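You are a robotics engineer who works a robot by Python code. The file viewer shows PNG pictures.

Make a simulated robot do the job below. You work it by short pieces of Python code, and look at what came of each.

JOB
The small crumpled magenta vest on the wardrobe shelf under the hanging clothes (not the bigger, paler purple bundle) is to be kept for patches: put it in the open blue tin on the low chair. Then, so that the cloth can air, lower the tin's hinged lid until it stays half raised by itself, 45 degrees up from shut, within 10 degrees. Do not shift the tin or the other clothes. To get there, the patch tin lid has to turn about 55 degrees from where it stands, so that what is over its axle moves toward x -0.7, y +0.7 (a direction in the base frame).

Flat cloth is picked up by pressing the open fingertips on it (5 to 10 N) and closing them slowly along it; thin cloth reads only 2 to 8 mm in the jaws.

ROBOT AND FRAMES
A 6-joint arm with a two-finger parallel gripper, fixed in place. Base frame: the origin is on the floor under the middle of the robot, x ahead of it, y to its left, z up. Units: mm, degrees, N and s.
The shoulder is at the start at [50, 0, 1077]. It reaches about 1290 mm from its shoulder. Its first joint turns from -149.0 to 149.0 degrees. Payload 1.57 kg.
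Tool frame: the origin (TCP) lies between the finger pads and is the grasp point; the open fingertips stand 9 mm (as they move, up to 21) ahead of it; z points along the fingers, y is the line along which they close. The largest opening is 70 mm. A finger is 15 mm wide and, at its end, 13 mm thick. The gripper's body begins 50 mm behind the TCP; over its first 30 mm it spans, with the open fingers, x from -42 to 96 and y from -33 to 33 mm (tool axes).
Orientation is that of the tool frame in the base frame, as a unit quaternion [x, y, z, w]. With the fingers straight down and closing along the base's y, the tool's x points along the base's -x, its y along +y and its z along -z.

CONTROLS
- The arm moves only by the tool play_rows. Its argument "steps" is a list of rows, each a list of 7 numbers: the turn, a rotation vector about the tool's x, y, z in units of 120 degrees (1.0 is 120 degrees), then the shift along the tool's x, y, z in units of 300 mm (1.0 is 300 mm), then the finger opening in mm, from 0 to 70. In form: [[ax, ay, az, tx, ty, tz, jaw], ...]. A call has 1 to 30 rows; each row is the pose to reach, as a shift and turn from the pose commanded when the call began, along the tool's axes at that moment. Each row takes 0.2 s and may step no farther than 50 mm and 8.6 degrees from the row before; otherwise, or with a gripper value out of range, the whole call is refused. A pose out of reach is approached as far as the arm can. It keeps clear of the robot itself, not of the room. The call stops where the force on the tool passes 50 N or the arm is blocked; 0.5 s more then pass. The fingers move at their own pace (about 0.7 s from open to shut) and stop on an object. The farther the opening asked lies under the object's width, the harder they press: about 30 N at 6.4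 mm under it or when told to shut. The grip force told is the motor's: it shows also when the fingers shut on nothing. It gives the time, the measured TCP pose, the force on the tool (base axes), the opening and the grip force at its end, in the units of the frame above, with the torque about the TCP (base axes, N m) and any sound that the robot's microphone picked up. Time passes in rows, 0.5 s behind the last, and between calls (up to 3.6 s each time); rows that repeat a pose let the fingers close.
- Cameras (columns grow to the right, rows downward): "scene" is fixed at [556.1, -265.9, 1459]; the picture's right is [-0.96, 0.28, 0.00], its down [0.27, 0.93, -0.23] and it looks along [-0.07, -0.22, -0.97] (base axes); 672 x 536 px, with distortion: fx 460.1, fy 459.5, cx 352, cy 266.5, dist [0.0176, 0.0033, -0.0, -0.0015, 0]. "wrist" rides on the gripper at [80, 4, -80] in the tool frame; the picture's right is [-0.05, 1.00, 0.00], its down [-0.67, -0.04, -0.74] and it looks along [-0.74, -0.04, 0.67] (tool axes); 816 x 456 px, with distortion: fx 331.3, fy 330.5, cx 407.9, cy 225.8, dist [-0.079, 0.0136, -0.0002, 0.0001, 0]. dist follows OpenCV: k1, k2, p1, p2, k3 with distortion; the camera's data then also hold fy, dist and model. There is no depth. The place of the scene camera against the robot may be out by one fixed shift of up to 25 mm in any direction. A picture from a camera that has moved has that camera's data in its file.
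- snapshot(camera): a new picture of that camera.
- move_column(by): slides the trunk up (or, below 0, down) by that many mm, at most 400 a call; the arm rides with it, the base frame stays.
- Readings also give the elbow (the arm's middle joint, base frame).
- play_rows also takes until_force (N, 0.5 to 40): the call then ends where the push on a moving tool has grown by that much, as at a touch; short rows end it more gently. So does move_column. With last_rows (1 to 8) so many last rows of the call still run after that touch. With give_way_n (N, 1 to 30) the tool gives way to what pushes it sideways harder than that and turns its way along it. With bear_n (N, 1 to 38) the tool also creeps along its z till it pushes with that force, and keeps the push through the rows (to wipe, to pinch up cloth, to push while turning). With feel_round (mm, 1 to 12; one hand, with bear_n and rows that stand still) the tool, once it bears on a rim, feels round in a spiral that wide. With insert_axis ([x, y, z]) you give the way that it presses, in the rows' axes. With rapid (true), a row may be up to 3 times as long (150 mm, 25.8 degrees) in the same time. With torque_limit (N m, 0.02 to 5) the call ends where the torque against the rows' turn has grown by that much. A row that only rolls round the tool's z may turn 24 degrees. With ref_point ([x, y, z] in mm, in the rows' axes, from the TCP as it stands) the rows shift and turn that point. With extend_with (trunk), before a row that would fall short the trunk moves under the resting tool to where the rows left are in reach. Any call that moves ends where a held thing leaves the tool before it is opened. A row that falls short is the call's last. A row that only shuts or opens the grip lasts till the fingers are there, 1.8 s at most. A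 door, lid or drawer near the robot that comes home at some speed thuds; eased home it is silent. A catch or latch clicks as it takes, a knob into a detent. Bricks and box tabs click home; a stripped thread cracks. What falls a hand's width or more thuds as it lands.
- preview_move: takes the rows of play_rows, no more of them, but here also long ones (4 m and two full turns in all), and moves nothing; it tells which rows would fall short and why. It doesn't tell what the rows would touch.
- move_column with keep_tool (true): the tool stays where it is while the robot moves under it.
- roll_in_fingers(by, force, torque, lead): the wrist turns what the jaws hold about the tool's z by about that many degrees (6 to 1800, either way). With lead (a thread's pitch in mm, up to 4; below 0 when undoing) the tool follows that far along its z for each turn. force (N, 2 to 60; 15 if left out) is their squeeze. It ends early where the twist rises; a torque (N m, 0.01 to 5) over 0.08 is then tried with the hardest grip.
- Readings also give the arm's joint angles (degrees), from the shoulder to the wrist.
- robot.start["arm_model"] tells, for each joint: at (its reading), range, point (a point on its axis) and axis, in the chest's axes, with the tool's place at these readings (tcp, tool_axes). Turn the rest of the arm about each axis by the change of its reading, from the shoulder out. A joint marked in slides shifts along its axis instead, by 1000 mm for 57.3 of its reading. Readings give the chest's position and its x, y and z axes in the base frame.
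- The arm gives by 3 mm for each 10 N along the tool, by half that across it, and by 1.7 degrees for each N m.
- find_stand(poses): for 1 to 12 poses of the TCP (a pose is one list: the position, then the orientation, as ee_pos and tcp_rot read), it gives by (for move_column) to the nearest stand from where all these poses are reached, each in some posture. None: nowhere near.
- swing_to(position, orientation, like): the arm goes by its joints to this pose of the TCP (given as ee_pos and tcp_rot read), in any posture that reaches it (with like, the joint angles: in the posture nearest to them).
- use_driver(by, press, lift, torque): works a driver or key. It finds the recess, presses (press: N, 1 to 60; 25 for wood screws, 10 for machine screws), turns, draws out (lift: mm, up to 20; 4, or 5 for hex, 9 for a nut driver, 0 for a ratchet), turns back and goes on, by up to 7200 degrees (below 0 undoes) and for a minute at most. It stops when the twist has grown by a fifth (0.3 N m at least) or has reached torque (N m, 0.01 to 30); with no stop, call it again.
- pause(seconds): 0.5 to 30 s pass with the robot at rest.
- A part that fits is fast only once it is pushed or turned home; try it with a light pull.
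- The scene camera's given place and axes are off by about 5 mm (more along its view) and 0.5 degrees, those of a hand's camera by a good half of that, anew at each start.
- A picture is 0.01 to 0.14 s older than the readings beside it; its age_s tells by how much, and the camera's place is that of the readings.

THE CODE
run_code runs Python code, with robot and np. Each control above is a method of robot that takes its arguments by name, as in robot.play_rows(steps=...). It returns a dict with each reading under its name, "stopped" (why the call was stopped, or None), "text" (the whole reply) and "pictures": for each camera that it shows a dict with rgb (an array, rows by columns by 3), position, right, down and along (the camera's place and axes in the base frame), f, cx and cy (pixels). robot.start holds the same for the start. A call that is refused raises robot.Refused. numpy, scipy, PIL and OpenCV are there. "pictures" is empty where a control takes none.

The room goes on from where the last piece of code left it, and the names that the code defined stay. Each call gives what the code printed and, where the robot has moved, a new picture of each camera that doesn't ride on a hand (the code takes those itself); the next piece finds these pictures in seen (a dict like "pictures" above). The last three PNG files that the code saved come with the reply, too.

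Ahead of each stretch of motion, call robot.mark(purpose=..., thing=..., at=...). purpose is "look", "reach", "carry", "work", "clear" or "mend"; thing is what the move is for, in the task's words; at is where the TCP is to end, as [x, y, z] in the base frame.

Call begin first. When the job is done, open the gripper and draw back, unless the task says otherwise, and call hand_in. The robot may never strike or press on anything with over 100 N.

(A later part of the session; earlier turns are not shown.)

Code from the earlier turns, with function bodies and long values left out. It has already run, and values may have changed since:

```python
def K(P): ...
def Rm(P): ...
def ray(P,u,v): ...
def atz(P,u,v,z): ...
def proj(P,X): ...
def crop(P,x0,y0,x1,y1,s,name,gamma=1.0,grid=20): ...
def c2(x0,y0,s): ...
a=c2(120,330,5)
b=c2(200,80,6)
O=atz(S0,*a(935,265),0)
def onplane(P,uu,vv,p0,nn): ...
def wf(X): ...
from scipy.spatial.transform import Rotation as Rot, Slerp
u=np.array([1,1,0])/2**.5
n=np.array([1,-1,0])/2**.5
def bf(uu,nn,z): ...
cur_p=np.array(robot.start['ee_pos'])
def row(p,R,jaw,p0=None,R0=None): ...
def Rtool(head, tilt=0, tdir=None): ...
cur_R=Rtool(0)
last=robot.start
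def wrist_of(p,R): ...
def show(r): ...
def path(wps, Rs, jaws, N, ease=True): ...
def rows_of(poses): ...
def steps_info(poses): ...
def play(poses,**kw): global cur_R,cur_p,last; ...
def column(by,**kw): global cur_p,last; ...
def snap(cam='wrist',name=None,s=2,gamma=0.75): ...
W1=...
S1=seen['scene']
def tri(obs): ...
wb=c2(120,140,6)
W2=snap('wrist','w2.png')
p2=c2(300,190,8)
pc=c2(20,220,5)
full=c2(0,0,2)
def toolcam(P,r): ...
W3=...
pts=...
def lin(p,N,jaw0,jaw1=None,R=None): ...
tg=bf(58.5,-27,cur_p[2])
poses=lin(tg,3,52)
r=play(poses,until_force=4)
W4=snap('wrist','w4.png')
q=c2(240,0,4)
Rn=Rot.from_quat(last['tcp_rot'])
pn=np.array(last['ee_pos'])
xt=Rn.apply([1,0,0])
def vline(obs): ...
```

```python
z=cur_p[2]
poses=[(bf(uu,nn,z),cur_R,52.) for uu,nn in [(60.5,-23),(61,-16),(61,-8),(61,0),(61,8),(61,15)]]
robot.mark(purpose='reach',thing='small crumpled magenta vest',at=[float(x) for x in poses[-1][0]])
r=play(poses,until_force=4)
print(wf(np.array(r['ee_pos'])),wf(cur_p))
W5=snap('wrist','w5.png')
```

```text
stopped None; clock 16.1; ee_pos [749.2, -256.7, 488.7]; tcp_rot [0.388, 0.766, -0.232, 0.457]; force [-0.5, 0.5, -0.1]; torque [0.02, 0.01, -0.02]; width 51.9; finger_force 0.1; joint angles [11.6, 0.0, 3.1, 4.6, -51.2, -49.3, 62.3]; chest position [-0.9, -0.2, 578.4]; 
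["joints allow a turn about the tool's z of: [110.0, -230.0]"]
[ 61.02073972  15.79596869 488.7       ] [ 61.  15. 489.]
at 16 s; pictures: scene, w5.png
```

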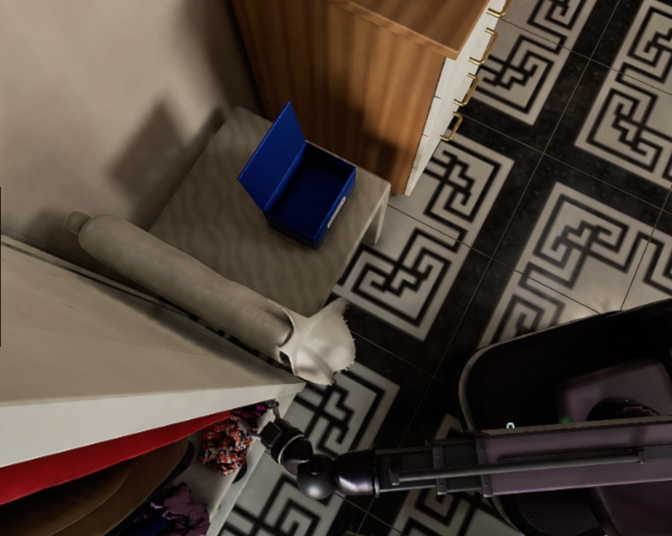

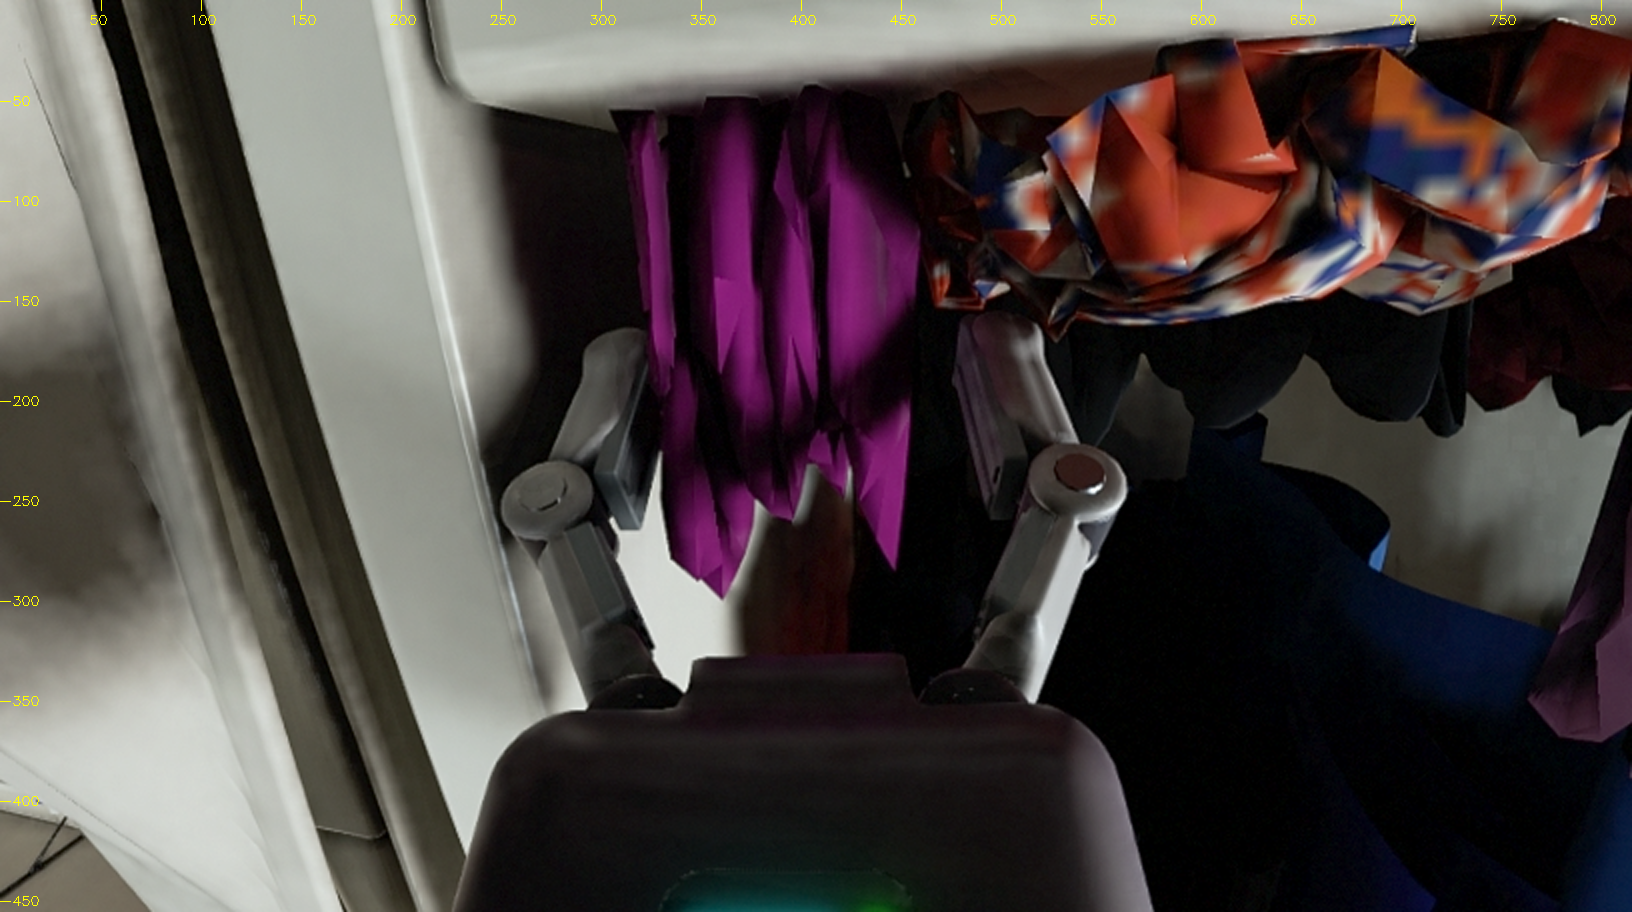

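```python
f3=c2(280,0,5)
ob={'top left':([(W2,p2(395,915)),(W3,full(742,479)),(W4,q(523,1042))],full(722,599)),'left corner':([(W2,p2(330,750)),(W3,f3(373,1105)),(W4,q(447,962))],full(672,558)),'mid2':([(W2,p2(540,725)),(W3,f3(575,1035)),(W4,q(632,897))],full(792,520)),'top back':([(W2,p2(692,1083)),(W3,full(864,463)),(W4,q(803,1002))],full(895,570)),'front2':([(W2,p2(632,292)),(W3,full(806,134)),(W4,q(668,235))],full(815,86))}
for k,(obs,p) in ob.items():
    X,e=tri(obs);print(k,wf(X).round(1),proj(W5,X)[0].round(1),p)
crop(W5,230,20,580,340,4,'a.png',0.55)
S5=snap('scene'); crop(S5,190,370,340,500,8,'b.png',0.6)
```

```text
top left [ 33.7   1.5 522.5] [330.4 310.6] (360.5, 299.0)
left corner [ 29.7  -9.8 507.9] [298.7 291.2] (335.5, 278.5)
mid2 [ 49.   -1.1 503.1] [363.7 267.8] (395.5, 259.5)
top back [ 61.4  32.2 530.2] [419.6 289.5] (447.0, 284.5)
front2 [ 55.2   2.8 437.6] [369.   42.2] (407.0, 42.5)
at 16 s; pictures: a.png, b.png
```

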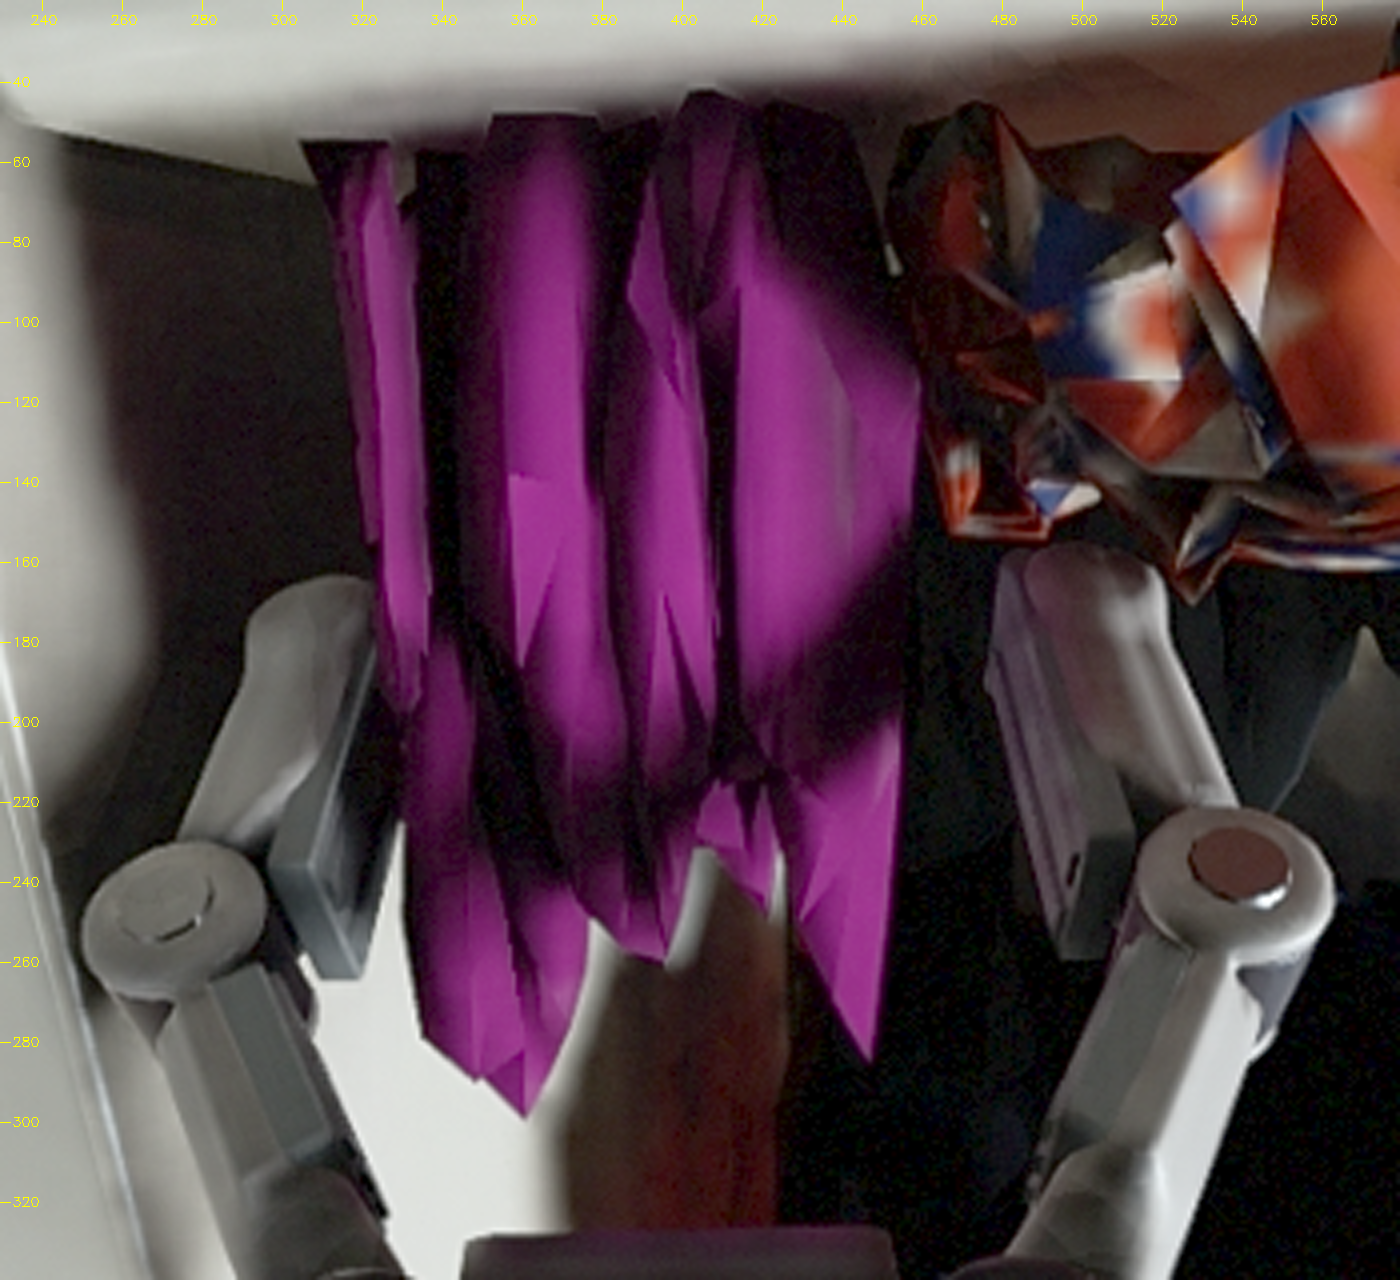

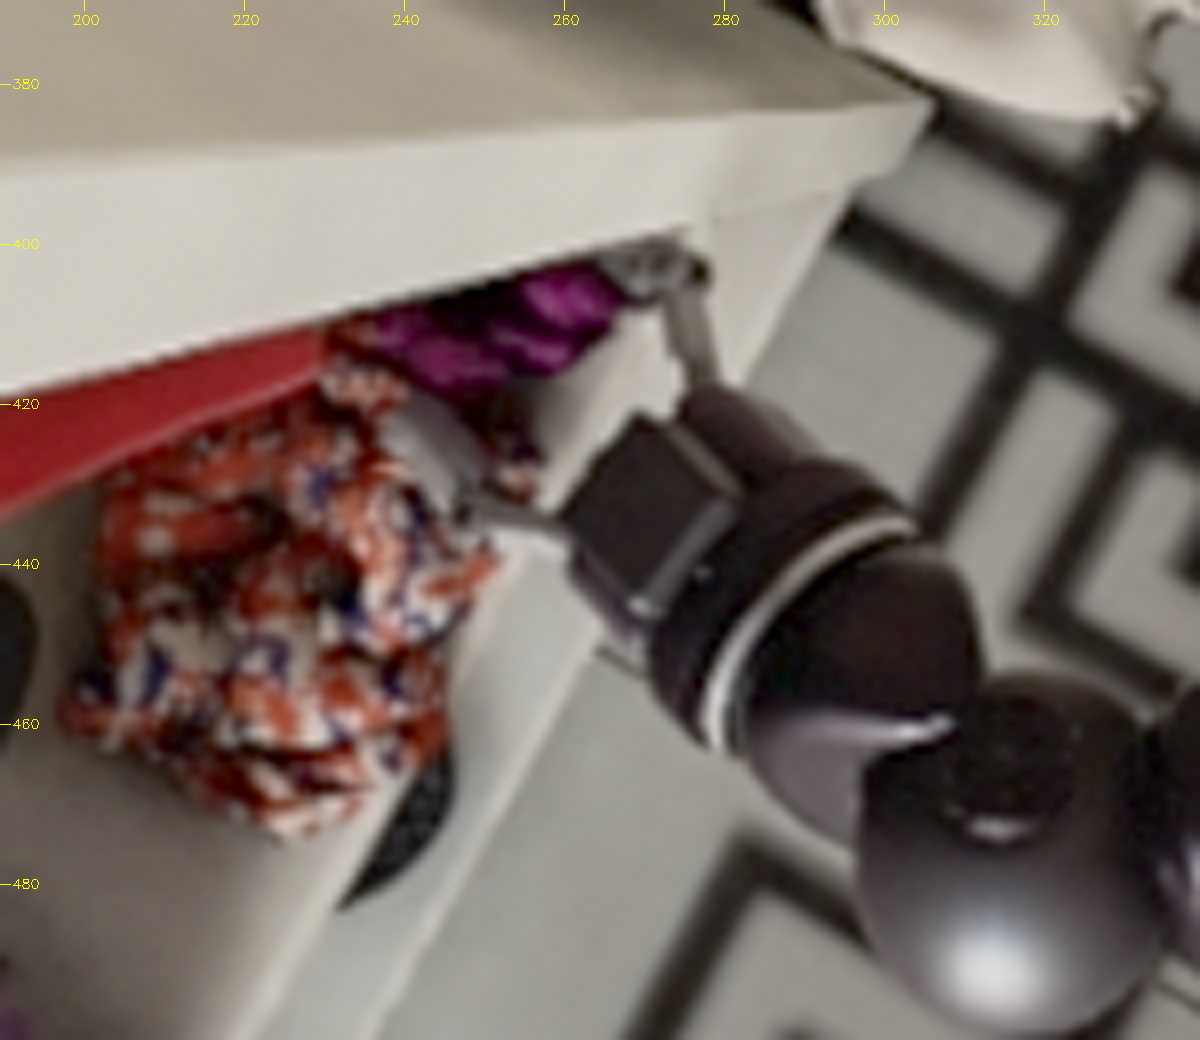

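```python
robot.mark(purpose='reach',thing='small crumpled magenta vest',at=[float(x) for x in cur_p])
r=play([(cur_p,cur_R,44.),(cur_p,cur_R,34.),(cur_p,cur_R,0.)])
W6=snap('wrist','w6.png')
```

```text
stopped None; clock 17.8; ee_pos [748.9, -256.4, 488.8]; tcp_rot [0.386, 0.765, -0.233, 0.459]; force [-0.6, -0.6, 1.5]; torque [-0.04, 0.05, -0.02]; width 24.2; finger_force 25.8; joint angles [11.6, 0.0, 3.1, 4.6, -51.8, -49.1, 62.6]; chest position [-0.4, 0.7, 576.9]; 
['mean force: [-0.29, 0.12, 1.24]', "joints allow a turn about the tool's z of: [110.0, -230.0]"]
at 18 s; pictures: scene, w6.png
```

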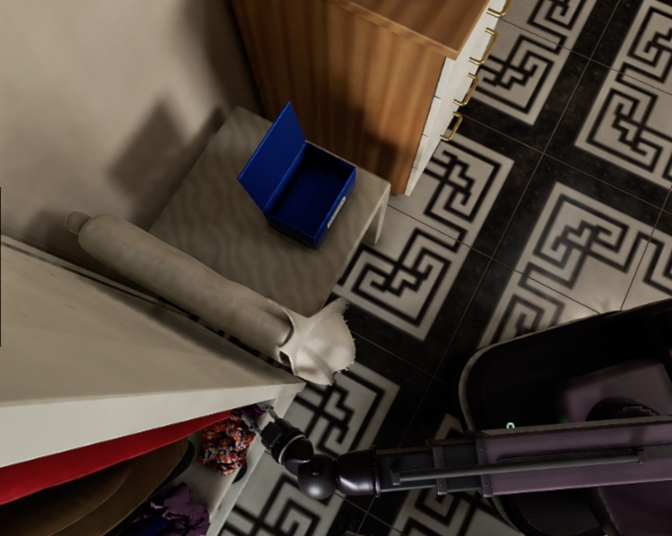

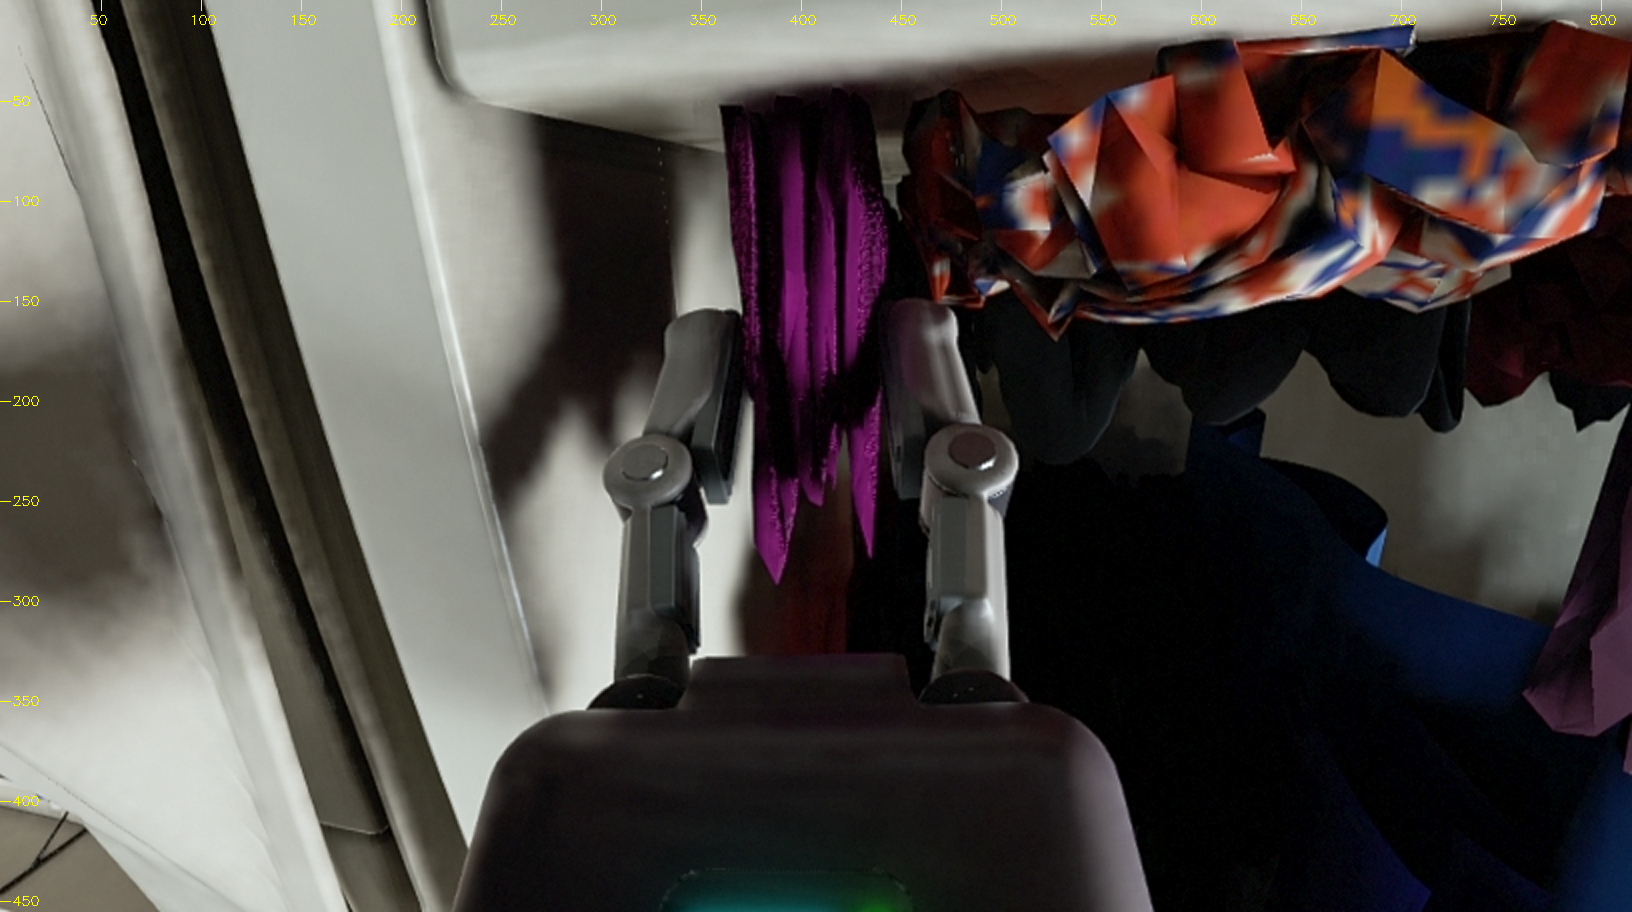

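```python
# correct the scene camera against wrist-triangulated points
from scipy.optimize import least_squares
ref=[(bf(-491,90,517),b(935,522)),(bf(-489,216,520),b(637,370)),(bf(-537,18,423),b(1143,625)),(bf(-15,-12,0),a(935,265)),(bf(15,2,74),a(872,325)),(bf(37,-14,450),a(787,382))]
def adj(P,x):
    Q=dict(P);Q['position']=np.array(P['position'])+x[:3];Rr=Rot.from_rotvec(x[3:],degrees=True)
    for k in('right','down','along'):Q[k]=Rr.apply(P[k])
    return Q
def res(x):
    Q=adj(S1,x);return np.r_[np.concatenate([proj(Q,X)[0]-np.array(p) for X,p in ref]),x[:3]/15,x[3:]/.5]
sx=least_squares(res,np.zeros(6)).x; print(sx.round(2),res(sx).round(1)); SC=adj(S1,sx)
for uu in (-60,-90,-120):
    print(uu,'W1 front sil',[wf(onplane(W1,*full(*p),O+uu*u,u)).round() for p in [(600,25),(535,100),(495,220),(483,400)]])
    print(uu,'W2 front sil',[wf(onplane(W2,*full(*p),O+uu*u,u)).round() for p in [(480,160),(395,280),(340,480),(280,700),(235,905)]])
    print(uu,'W3 front sil',[wf(onplane(W3,*full(*p),O+uu*u,u)).round() for p in [(0,370),(200,580),(355,800)]])
X,e=tri([(W1,full(620,20)),(W2,full(540,135))]);print('fringe',wf(X).round(),e)
for z in (0,200,400,600,800,1000):
    print(z,[wf(atz(SC,*p,z)).round()[:2] for p in [(340,298),(355,350),(330,384),(290,310),(280,345),(200,262),(100,216),(72,222)]])
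print('dresser',wf(atz(SC,408,195,0)).round(),[wf(atz(SC,455,56,z)).round() for z in (700,800,900)])
for k,p in {'front far':b(935,522),'front near':b(683,947),'hinge far':b(637,370),'hinge near':b(380,780)}.items(): print(k,wf(atz(SC,*p,519)).round())
for k,p in {'lid far':b(538,125),'lid near':b(225,595)}.items(): print(k,wf(atz(SC,*p,652)).round())
X,e=tri([(SC,b(538,125)),(W1,wb(365,1033))]);print(wf(X).round(),e)
```

```text
[ 2.46  9.12 -8.96 -0.64  0.86  0.2 ] [ 0.1  0.4 -0.1  0.6 -0.  -0.9 -0.   1.5  0.9 -3.4 -0.6  1.4  0.2  0.6
 -0.6 -1.3  1.7  0.4]
-60 W1 front sil [array([ -60., -130.,  365.]), array([ -60., -132.,  538.]), array([ -60., -110.,  651.]), array([-60., -67., 747.])]
-60 W2 front sil [array([ -60., -134.,  316.]), array([ -60., -131.,  425.]), array([ -60., -106.,  515.]), array([-60., -87., 588.]), array([-60., -72., 641.])]
-60 W3 front sil [array([-60., -88., 470.]), array([-60., -73., 517.]), array([-60., -60., 590.])]
-90 W1 front sil [array([ -90., -116.,  279.]), array([ -90., -119.,  476.]), array([-90., -93., 606.]), array([-90., -44., 715.])]
-90 W2 front sil [array([ -90., -121.,  268.]), array([ -90., -117.,  392.]), array([-90., -88., 494.]), array([-90., -67., 578.]), array([-90., -50., 639.])]
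-90 W3 front sil [array([-90., -74., 473.]), array([-90., -55., 530.]), array([-90., -40., 618.])]
-120 W1 front sil [array([-120., -103.,  192.]), array([-120., -105.,  415.]), array([-120.,  -76.,  560.]), array([-120.,  -21.,  683.])]
-120 W2 front sil [array([-120., -108.,  219.]), array([-120., -104.,  359.]), array([-120.,  -71.,  474.]), array([-120.,  -47.,  568.]), array([-120.,  -28.,  636.])]
-120 W3 front sil [array([-120.,  -60.,  476.]), array([-120.,  -38.,  542.]), array([-120.,  -20.,  645.])]
fringe [-115.  -89.  134.] [array([0.9, 0.8]), array([-1.3, -1. ])]
0 [array([-296.,   29.]), array([-176.,  -92.]), array([-49., -75.]), array([-186.,  148.]), array([-77., 119.]), array([-181.,  483.]), array([-154.,  855.]), array([-93., 921.])]
200 [array([-266.,    8.]), array([-162.,  -96.]), array([-53., -81.]), array([-171.,  112.]), array([-76.,  87.]), array([-166.,  400.]), array([-143.,  721.]), array([-91., 778.])]
400 [array([-235.,  -12.]), array([-148., -100.]), array([-56., -87.]), array([-155.,   75.]), array([-76.,  54.]), array([-151.,  317.]), array([-132.,  587.]), array([-88., 634.])]
600 [array([-204.,  -32.]), array([-134., -103.]), array([-60., -93.]), array([-140.,   38.]), array([-76.,  21.]), array([-137.,  234.]), array([-121.,  452.]), array([-85., 491.])]
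800 [array([-174.,  -53.]), array([-120., -107.]), array([-63., -99.]), array([-124.,    1.]), array([-75., -12.]), array([-122.,  151.]), array([-110.,  318.]), array([-83., 347.])]
1000 [array([-143.,  -73.]), array([-105., -111.]), array([ -66., -105.]), array([-109.,  -36.]), array([-75., -45.]), array([-107.,   68.]), array([-99., 183.]), array([-80., 204.])]
dresser [-718.    0.    0.] [array([-703.,   -6.,  700.]), array([-619.,  -21.,  800.]), array([-536.,  -36.,  900.])]
front far [-491.   90.  519.]
front near [-303.   89.  519.]
hinge far [-491.  217.  519.]
hinge near [-305.  215.  519.]
lid far [-492.  242.  652.]
lid near [-301.  242.  652.]
[-491.  241.  654.] [array([-0.2,  0. ]), array([-0.1, -0.1])]
at 18 s; pictures: none, as the robot has not moved
```

```python
X,e=tri([(SC,(408,195)),(W1,full(308,210)),(W2,full(168,350))]);print('dresser drawer corner',wf(X).round(),e)
R1=Rtool(-54,67); R2=Rtool(-54,68); R3=Rtool(-60,62)
w0=wrist_of(cur_p,cur_R)
def wr(uu,nn,R): return wrist_of(bf(uu,nn,0),R)
poses=path([wr(60,8,R1),wr(60,-35,R2),bf(80,-265,0)],[R1,R2,R3],[0]*4,9)
print(steps_info(poses)); print([wf(p).round() for p,_,_ in poses])
pv=robot.preview_move(steps=rows_of(poses))['text']; print(pv)
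```

```text
dresser drawer corner [-669.  -10.  110.] [array([0.4, 0. ]), array([0.8, 0.4]), array([-0.5, -0.2])]
(np.float64(23.36735693283321), np.float64(2.7678181243420767))
[array([ 61.,  13., 495.]), array([ 60.,   9., 503.]), array([ 60.,  -7., 505.]), array([ 60., -28., 506.]), array([ 56., -51., 503.]), array([ 51., -71., 499.]), array([ 45., -86., 495.]), array([ 41., -98., 491.]), array([  37., -106.,  489.])]
every row is in reach
at 18 s; pictures: scene
```

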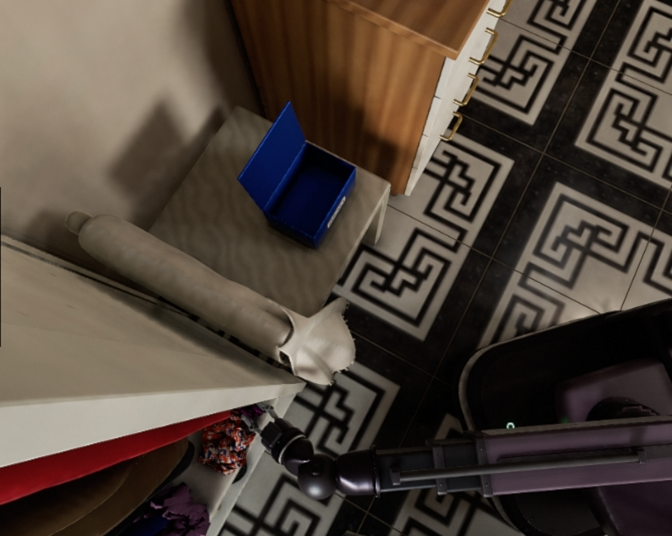

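```python
robot.mark(purpose='carry',thing='small crumpled magenta vest',at=[float(x) for x in bf(-397,150,482)])
r=play(poses)
if r['stopped'] is None and r['width']>10:
    r=column(230)
W7=snap('wrist','w7.png')
print(wf(cur_p),wf(wrist_of(cur_p,cur_R)))
```

```text
stopped None; clock 20.1; ee_pos [646.9, -187.3, 490.4]; tcp_rot [0.428, 0.742, -0.258, 0.447]; force [0.1, 0.5, -0.6]; torque [0.01, 0.02, -0.02]; width 22.3; finger_force 27.0; joint angles [5.0, 0.0, 0.3, 1.8, -57.1, -59.5, 71.8]; chest position [-0.3, 0.7, 576.9]; 
["joints allow a turn about the tool's z of: [100.0, -240.0]"]
stopped None; clock 23.1; ee_pos [646.9, -185.9, 720.6]; tcp_rot [0.428, 0.742, -0.257, 0.447]; force [0.4, -0.1, 0.2]; torque [0.04, 0.03, -0.04]; width 22.3; finger_force 27.6; joint angles [4.9, 0.0, 0.3, 1.8, -57.1, -59.5, 71.8]; chest position [0.0, -0.6, 806.3]; 
[]
[  37.49460057 -106.36768972  719.        ] [  80.         -265.          806.32171068]
at 23 s; pictures: scene, w7.png
```

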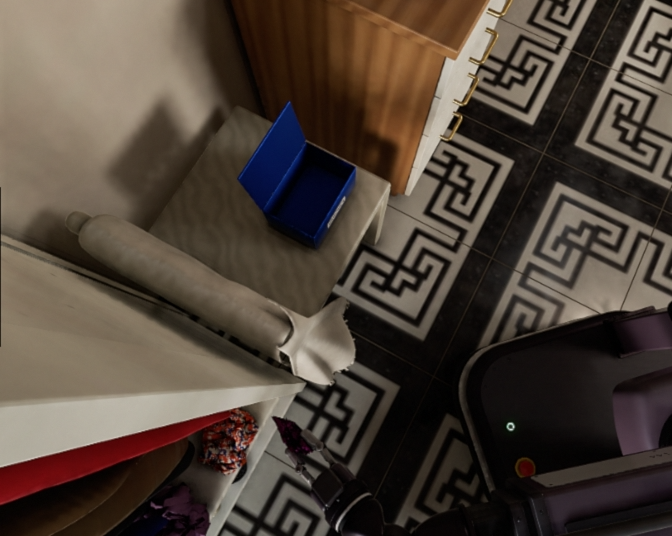

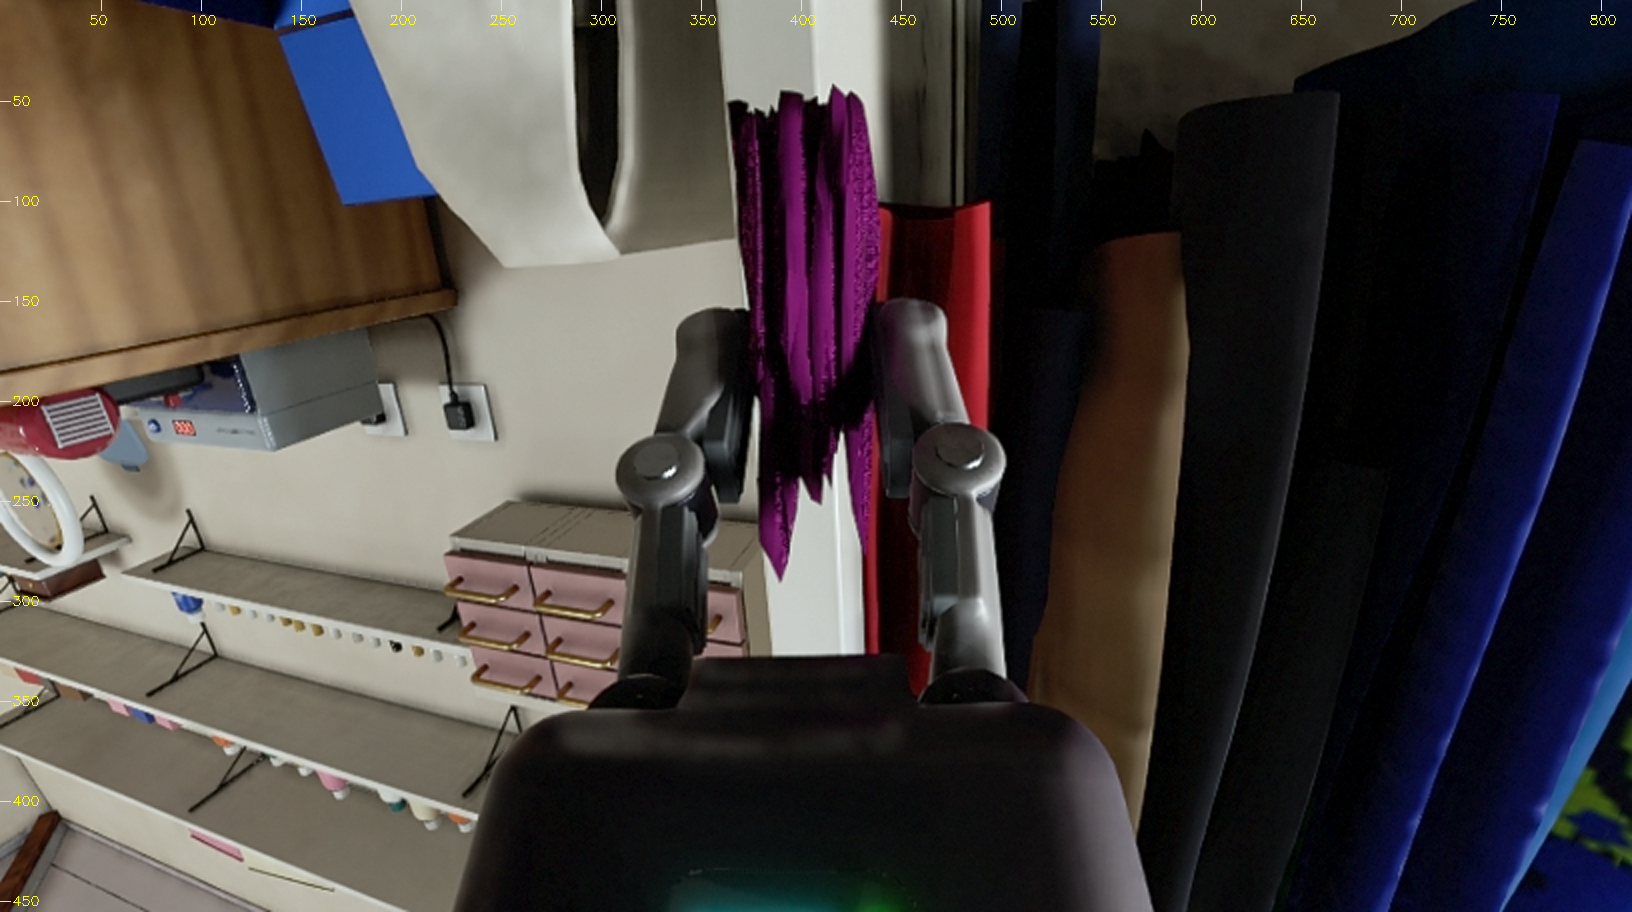

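```python
vest_t=np.array([[x,y,z] for x,z in [(52,14),(26,65),(-25,-25),(-50,7),(-23,35)] for y in (-15,15)],float)
body_t=np.array([[x,y,z] for x in (-42,30,105) for y in (-36,36) for z in (-50,-100)]+[[0,y,z] for y in(-45,45) for z in (-25,18)],float)
obs={'wardrobe':([-15,-12,0],[900,560,2000]),'throw low':([-235,-135,0],[-20,500,560]),'throw mid':([-205,-100,0],[-30,500,650]),'throw top':([-170,-70,0],[-30,500,720]),
'dresser':([-1200,-40,0],[-640,560,900]),'tin':([-491,90,0],[-303,218,519]),'lid':([-491,216,519],[-303,246,655])}
def clear(poses,pts):
    out={}
    for k,(lo,hi) in obs.items():
        m=1e9
        for p,R,_ in poses:
            X=np.array([wf(x) for x in p+R.apply(pts)]); d=np.linalg.norm(np.maximum(0,np.maximum(np.array(lo)-X,X-np.array(hi))),axis=1); m=min(m,d.min())
        out[k]=round(m)
    return out
Rp=Rtool(-135,-20)
wp=wrist_of(bf(-397,150,0),Rp)
poses=path([bf(-30,-212,0),bf(-190,-160,0),bf(-370,-40,0),wp],[Rtool(-90,50),Rtool(-115,30),Rtool(-130,3),Rp],[0]*5,22)
print(steps_info(poses)); print([wf(p).round() for p,_,_ in poses]); print(clear(poses,vest_t)); print(clear(poses,body_t))
pv=robot.preview_move(steps=rows_of(poses))['text']; print(pv)
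```

```text
(np.float64(36.13983571946385), np.float64(7.468085096110499))
[array([  16., -104.,  715.]), array([ -10., -103.,  710.]), array([ -40., -103.,  704.]), array([ -72., -104.,  698.]), array([-108., -108.,  691.]), array([-142., -112.,  683.]), array([-174., -116.,  673.]), array([-207., -121.,  664.]), array([-240., -125.,  655.]), array([-273., -128.,  646.]), array([-300., -121.,  638.]), array([-325., -108.,  631.]), array([-346.,  -91.,  626.]), array([-364.,  -70.,  623.]), array([-377.,  -45.,  621.]), array([-386.,  -15.,  620.]), array([-392.,   17.,  621.]), array([-395.,   49.,  622.]), array([-396.,   79.,  624.]), array([-396.,  106.,  627.]), array([-397.,  130.,  629.]), array([-397.,  150.,  632.])]
{'wardrobe': 46, 'throw low': 30, 'throw mid': 0, 'throw top': 0, 'dresser': 196, 'tin': 47, 'lid': 51}
{'wardrobe': 56, 'throw low': 76, 'throw mid': 1, 'throw top': 0, 'dresser': 169, 'tin': 86, 'lid': 21}
every row is in reach
at 23 s; pictures: scene
```

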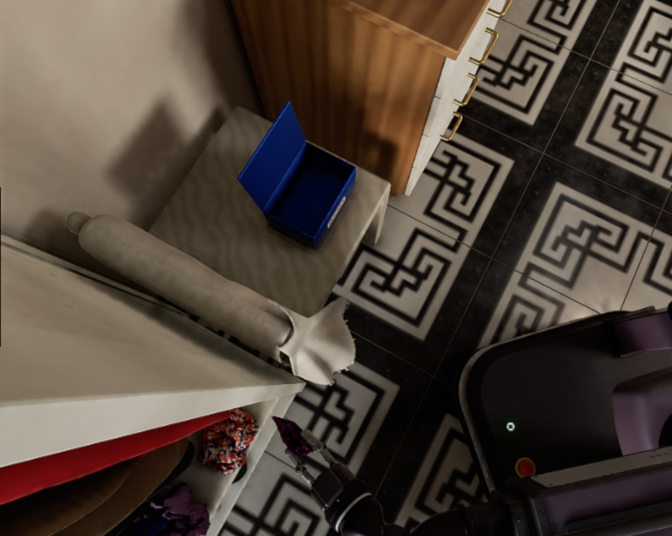

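```python
poses=path([bf(10,-240,0),bf(-150,-180,0),bf(-335,-100,0),wp],[Rtool(-92,50),Rtool(-128,32),Rtool(-135,10),Rp],[0]*5,23)
print(steps_info(poses)); print([wf(p).round() for p,_,_ in poses]); print(clear(poses,vest_t)); print(clear(poses,body_t))
print([round(np.hypot(*(wrist_of(p,R)[:2]-[50,0]))) for p,R,_ in poses])
pv=robot.preview_move(steps=rows_of(poses))['text']; print(pv)
```

```text
(np.float64(34.21372793129098), np.float64(8.511025193837762))
[array([  16., -109.,  714.]), array([  -9., -114.,  708.]), array([ -37., -122.,  701.]), array([ -67., -132.,  694.]), array([ -97., -143.,  686.]), array([-123., -149.,  679.]), array([-151., -154.,  671.]), array([-181., -159.,  663.]), array([-212., -163.,  656.]), array([-244., -168.,  649.]), array([-274., -159.,  641.]), array([-304., -147.,  634.]), array([-333., -132.,  629.]), array([-357., -112.,  625.]), array([-375.,  -87.,  622.]), array([-387.,  -56.,  621.]), array([-394.,  -23.,  620.]), array([-397.,   11.,  621.]), array([-399.,   44.,  623.]), array([-399.,   76.,  625.]), array([-398.,  104.,  627.]), array([-398.,  129.,  629.]), array([-397.,  150.,  632.])]
{'wardrobe': 51, 'throw low': 30, 'throw mid': 0, 'throw top': 8, 'dresser': 193, 'tin': 48, 'lid': 51}
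{'wardrobe': 67, 'throw low': 75, 'throw mid': 11, 'throw top': 22, 'dresser': 169, 'tin': 86, 'lid': 21}
[512, 508, 504, 499, 495, 491, 488, 487, 487, 490, 496, 508, 526, 551, 582, 617, 654, 691, 726, 759, 789, 815, 837]
every row is in reach
at 23 s; pictures: scene
```

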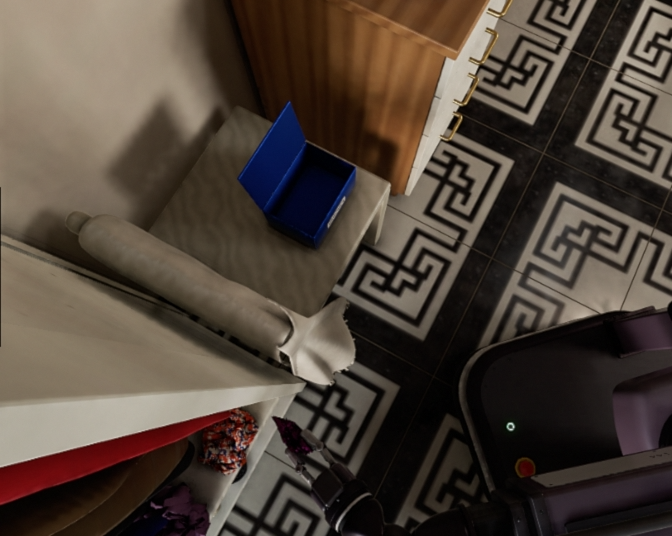

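```python
poses=path([bf(40,-262,0),bf(-110,-192,0),bf(-335,-105,0),wp],[Rtool(-98,60),Rtool(-137,50),Rtool(-137,18),Rp],[0]*5,27)
si=steps_info(poses);print(si); print([wf(p).round() for p,_,_ in poses]); cv_,cb_=clear(poses,vest_t),clear(poses,body_t);print(cv_,cb_)
print([round(np.hypot(*(wrist_of(p,R)[:2]-[50,0]))) for p,R,_ in poses])
pv=robot.preview_move(steps=rows_of(poses))['text']; print(pv)
if pv.startswith('every') and si[1]<8.5 and min(cv_.values())>=15 and min(cb_.values())>=15:
    robot.mark(purpose='carry',thing='small crumpled magenta vest',at=[float(x) for x in bf(-397,150,482)])
    r=play(poses)
    W8=snap('wrist','w8.png')
```

```text
(np.float64(33.48364744501779), np.float64(9.260833069561142))
[array([  17., -113.,  718.]), array([  -7., -121.,  717.]), array([ -33., -134.,  716.]), array([ -61., -149.,  715.]), array([ -90., -166.,  713.]), array([-113., -173.,  709.]), array([-138., -179.,  705.]), array([-165., -184.,  700.]), array([-195., -188.,  695.]), array([-226., -193.,  691.]), array([-257., -195.,  685.]), array([-283., -182.,  672.]), array([-310., -170.,  661.]), array([-336., -157.,  651.]), array([-359., -143.,  642.]), array([-378., -126.,  635.]), array([-393., -106.,  629.]), array([-403.,  -81.,  625.]), array([-408.,  -54.,  622.]), array([-411.,  -25.,  621.]), array([-411.,    5.,  620.]), array([-409.,   34.,  621.]), array([-407.,   62.,  622.]), array([-404.,   88.,  624.]), array([-401.,  111.,  627.]), array([-399.,  132.,  629.]), array([-397.,  150.,  632.])]
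{'wardrobe': 53, 'throw low': 75, 'throw mid': 12, 'throw top': 16, 'dresser': 179, 'tin': 45, 'lid': 51} {'wardrobe': 70, 'throw low': 75, 'throw mid': 24, 'throw top': 35, 'dresser': 169, 'tin': 85, 'lid': 21}
[512, 508, 503, 498, 493, 489, 487, 485, 486, 487, 490, 493, 498, 507, 521, 539, 563, 591, 621, 653, 685, 715, 745, 772, 796, 818, 837]
every row is in reach
at 23 s; pictures: scene
```

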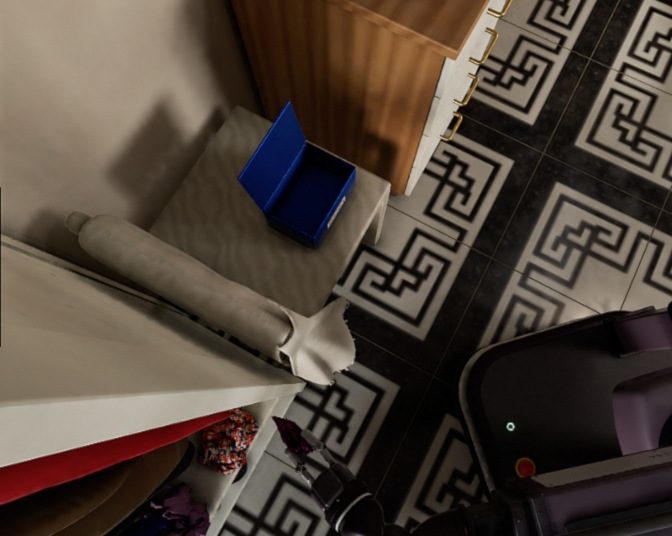

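```python
poses=path([bf(40,-262,0),bf(-110,-192,0),bf(-335,-105,0),wp],[Rtool(-98,60),Rtool(-137,50),Rtool(-137,18),Rp],[0]*5,30)
si=steps_info(poses);print(si)
pv=robot.preview_move(steps=rows_of(poses))['text']; print(pv)
if pv.startswith('every') and si[1]<8.55:
    robot.mark(purpose='carry',thing='small crumpled magenta vest',at=[float(x) for x in bf(-397,150,482)])
    r=play(poses)
    W8=snap('wrist','w8.png')
```

```text
(np.float64(30.083681814230214), np.float64(8.281101937683331))
every row is in reach
stopped None; clock 29.6; ee_pos [521.3, -676.5, 631.4]; tcp_rot [0.909, 0.377, 0.163, -0.066]; force [-0.5, 0.2, -0.7]; torque [-0.03, -0.04, -0.02]; width 22.3; finger_force 27.3; joint angles [59.4, 0.0, 10.1, 10.3, 19.6, -94.8, 76.4]; chest position [0.1, -0.5, 805.6]; 
["joints allow a turn about the tool's z of: [90.0, -240.0]"]
at 30 s; pictures: scene, w8.png
```

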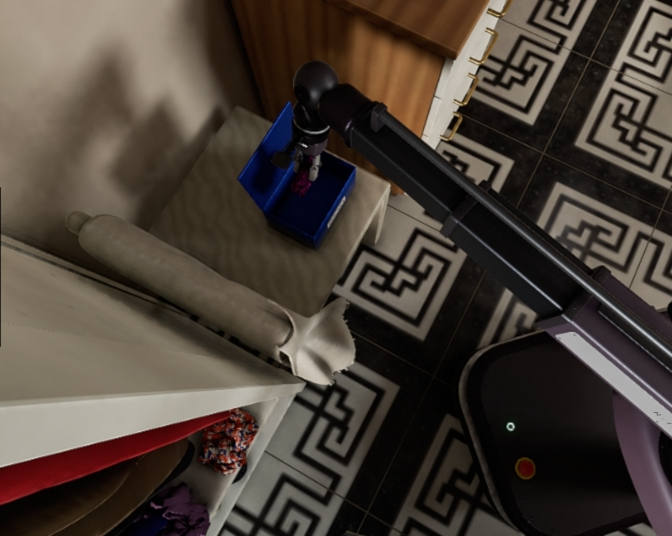

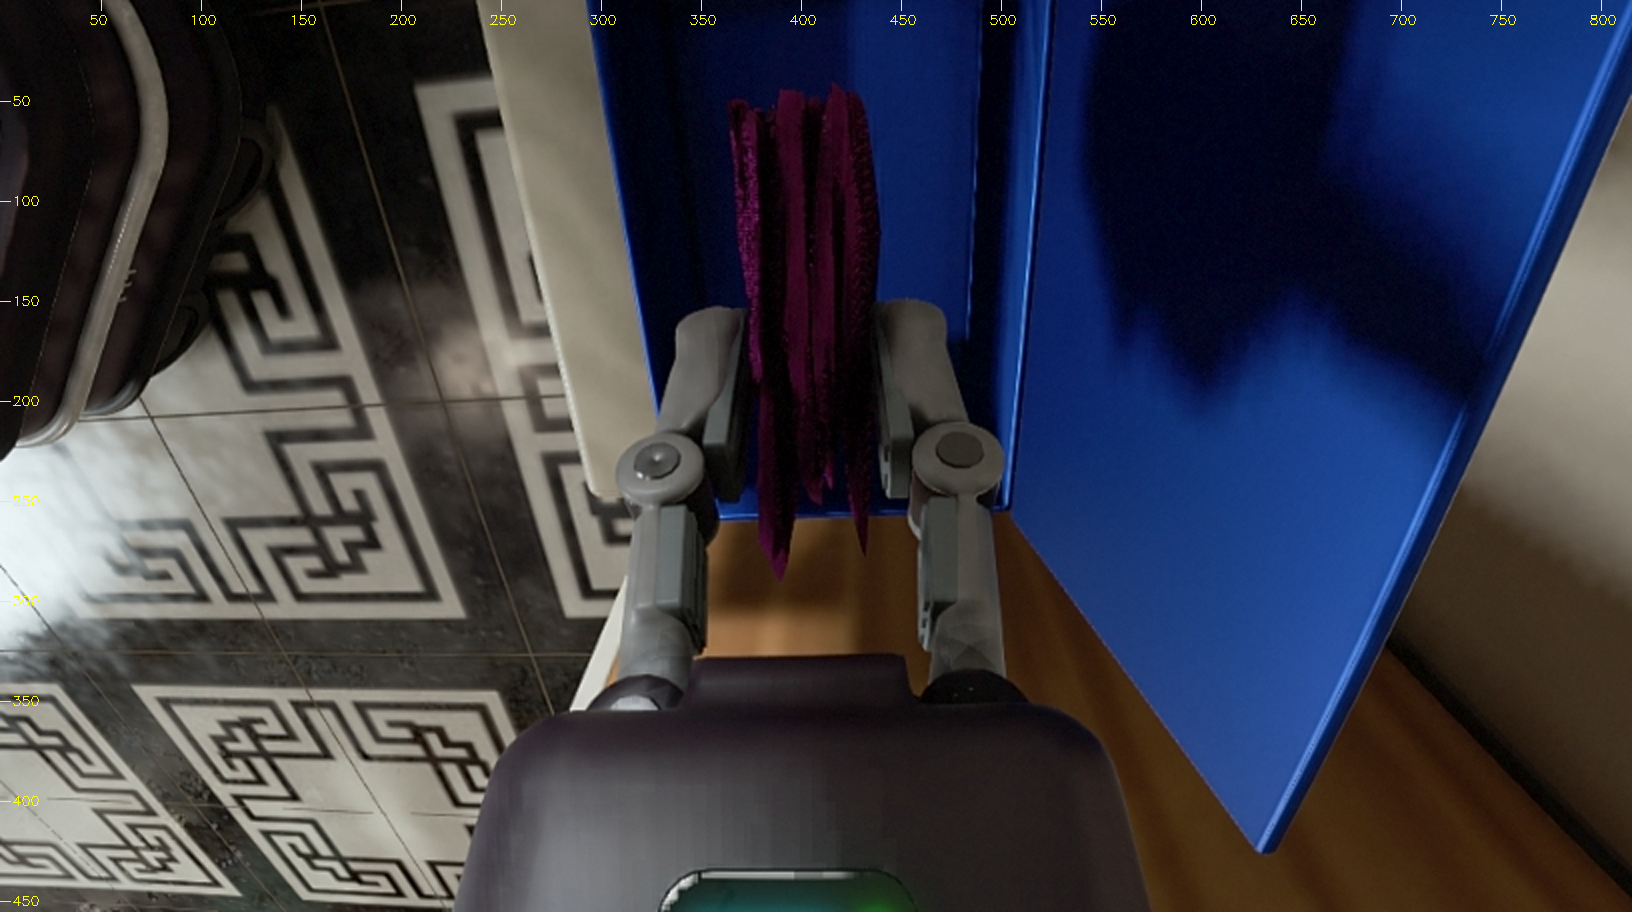

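```python
for k,p in {'front rim a':(590,5),'front rim b':(655,400),'back rim a':(1051,5),'back rim b':(1012,508),'far rim':(800,517)}.items(): print(k,wf(atz(W8,*full(*p),519)).round(1))
X,e=tri([(W1,wb(365,1033)),(W8,full(1266,852)),(W7,full(343,205))]);print('lid corner',wf(X).round(1),e)
X,e=tri([(W1,wb(468,692)),(W2,pc(540,880)),(W8,full(1012,513))]);print('hinge corner',wf(X).round(1),e)
print(wf(np.array(last['ee_pos'])))
S8=snap('scene'); crop(S8,220,50,400,260,6,'b.png',0.6)
crop(W8,470,200,700,456,5,'a.png',0.7)
```

```text
front rim a [-317.5   88.4  519. ]
front rim b [-438.7   88.6  519. ]
back rim a [-324.   216.8  519. ]
back rim b [-489.4  218.8  519. ]
far rim [-490.2  137.1  519. ]
lid corner [-497.4  245.5  651.3] [array([-0.3,  0.1]), array([-0.9,  0. ]), array([ 0.5, -0.1])]
hinge corner [-492.   218.2  518.9] [array([-0.1,  0.3]), array([ 0.6, -0.2]), array([-1.1,  0.2])]
[-396.97232246  151.48976     631.4       ]
at 30 s; pictures: b.png, a.png
```

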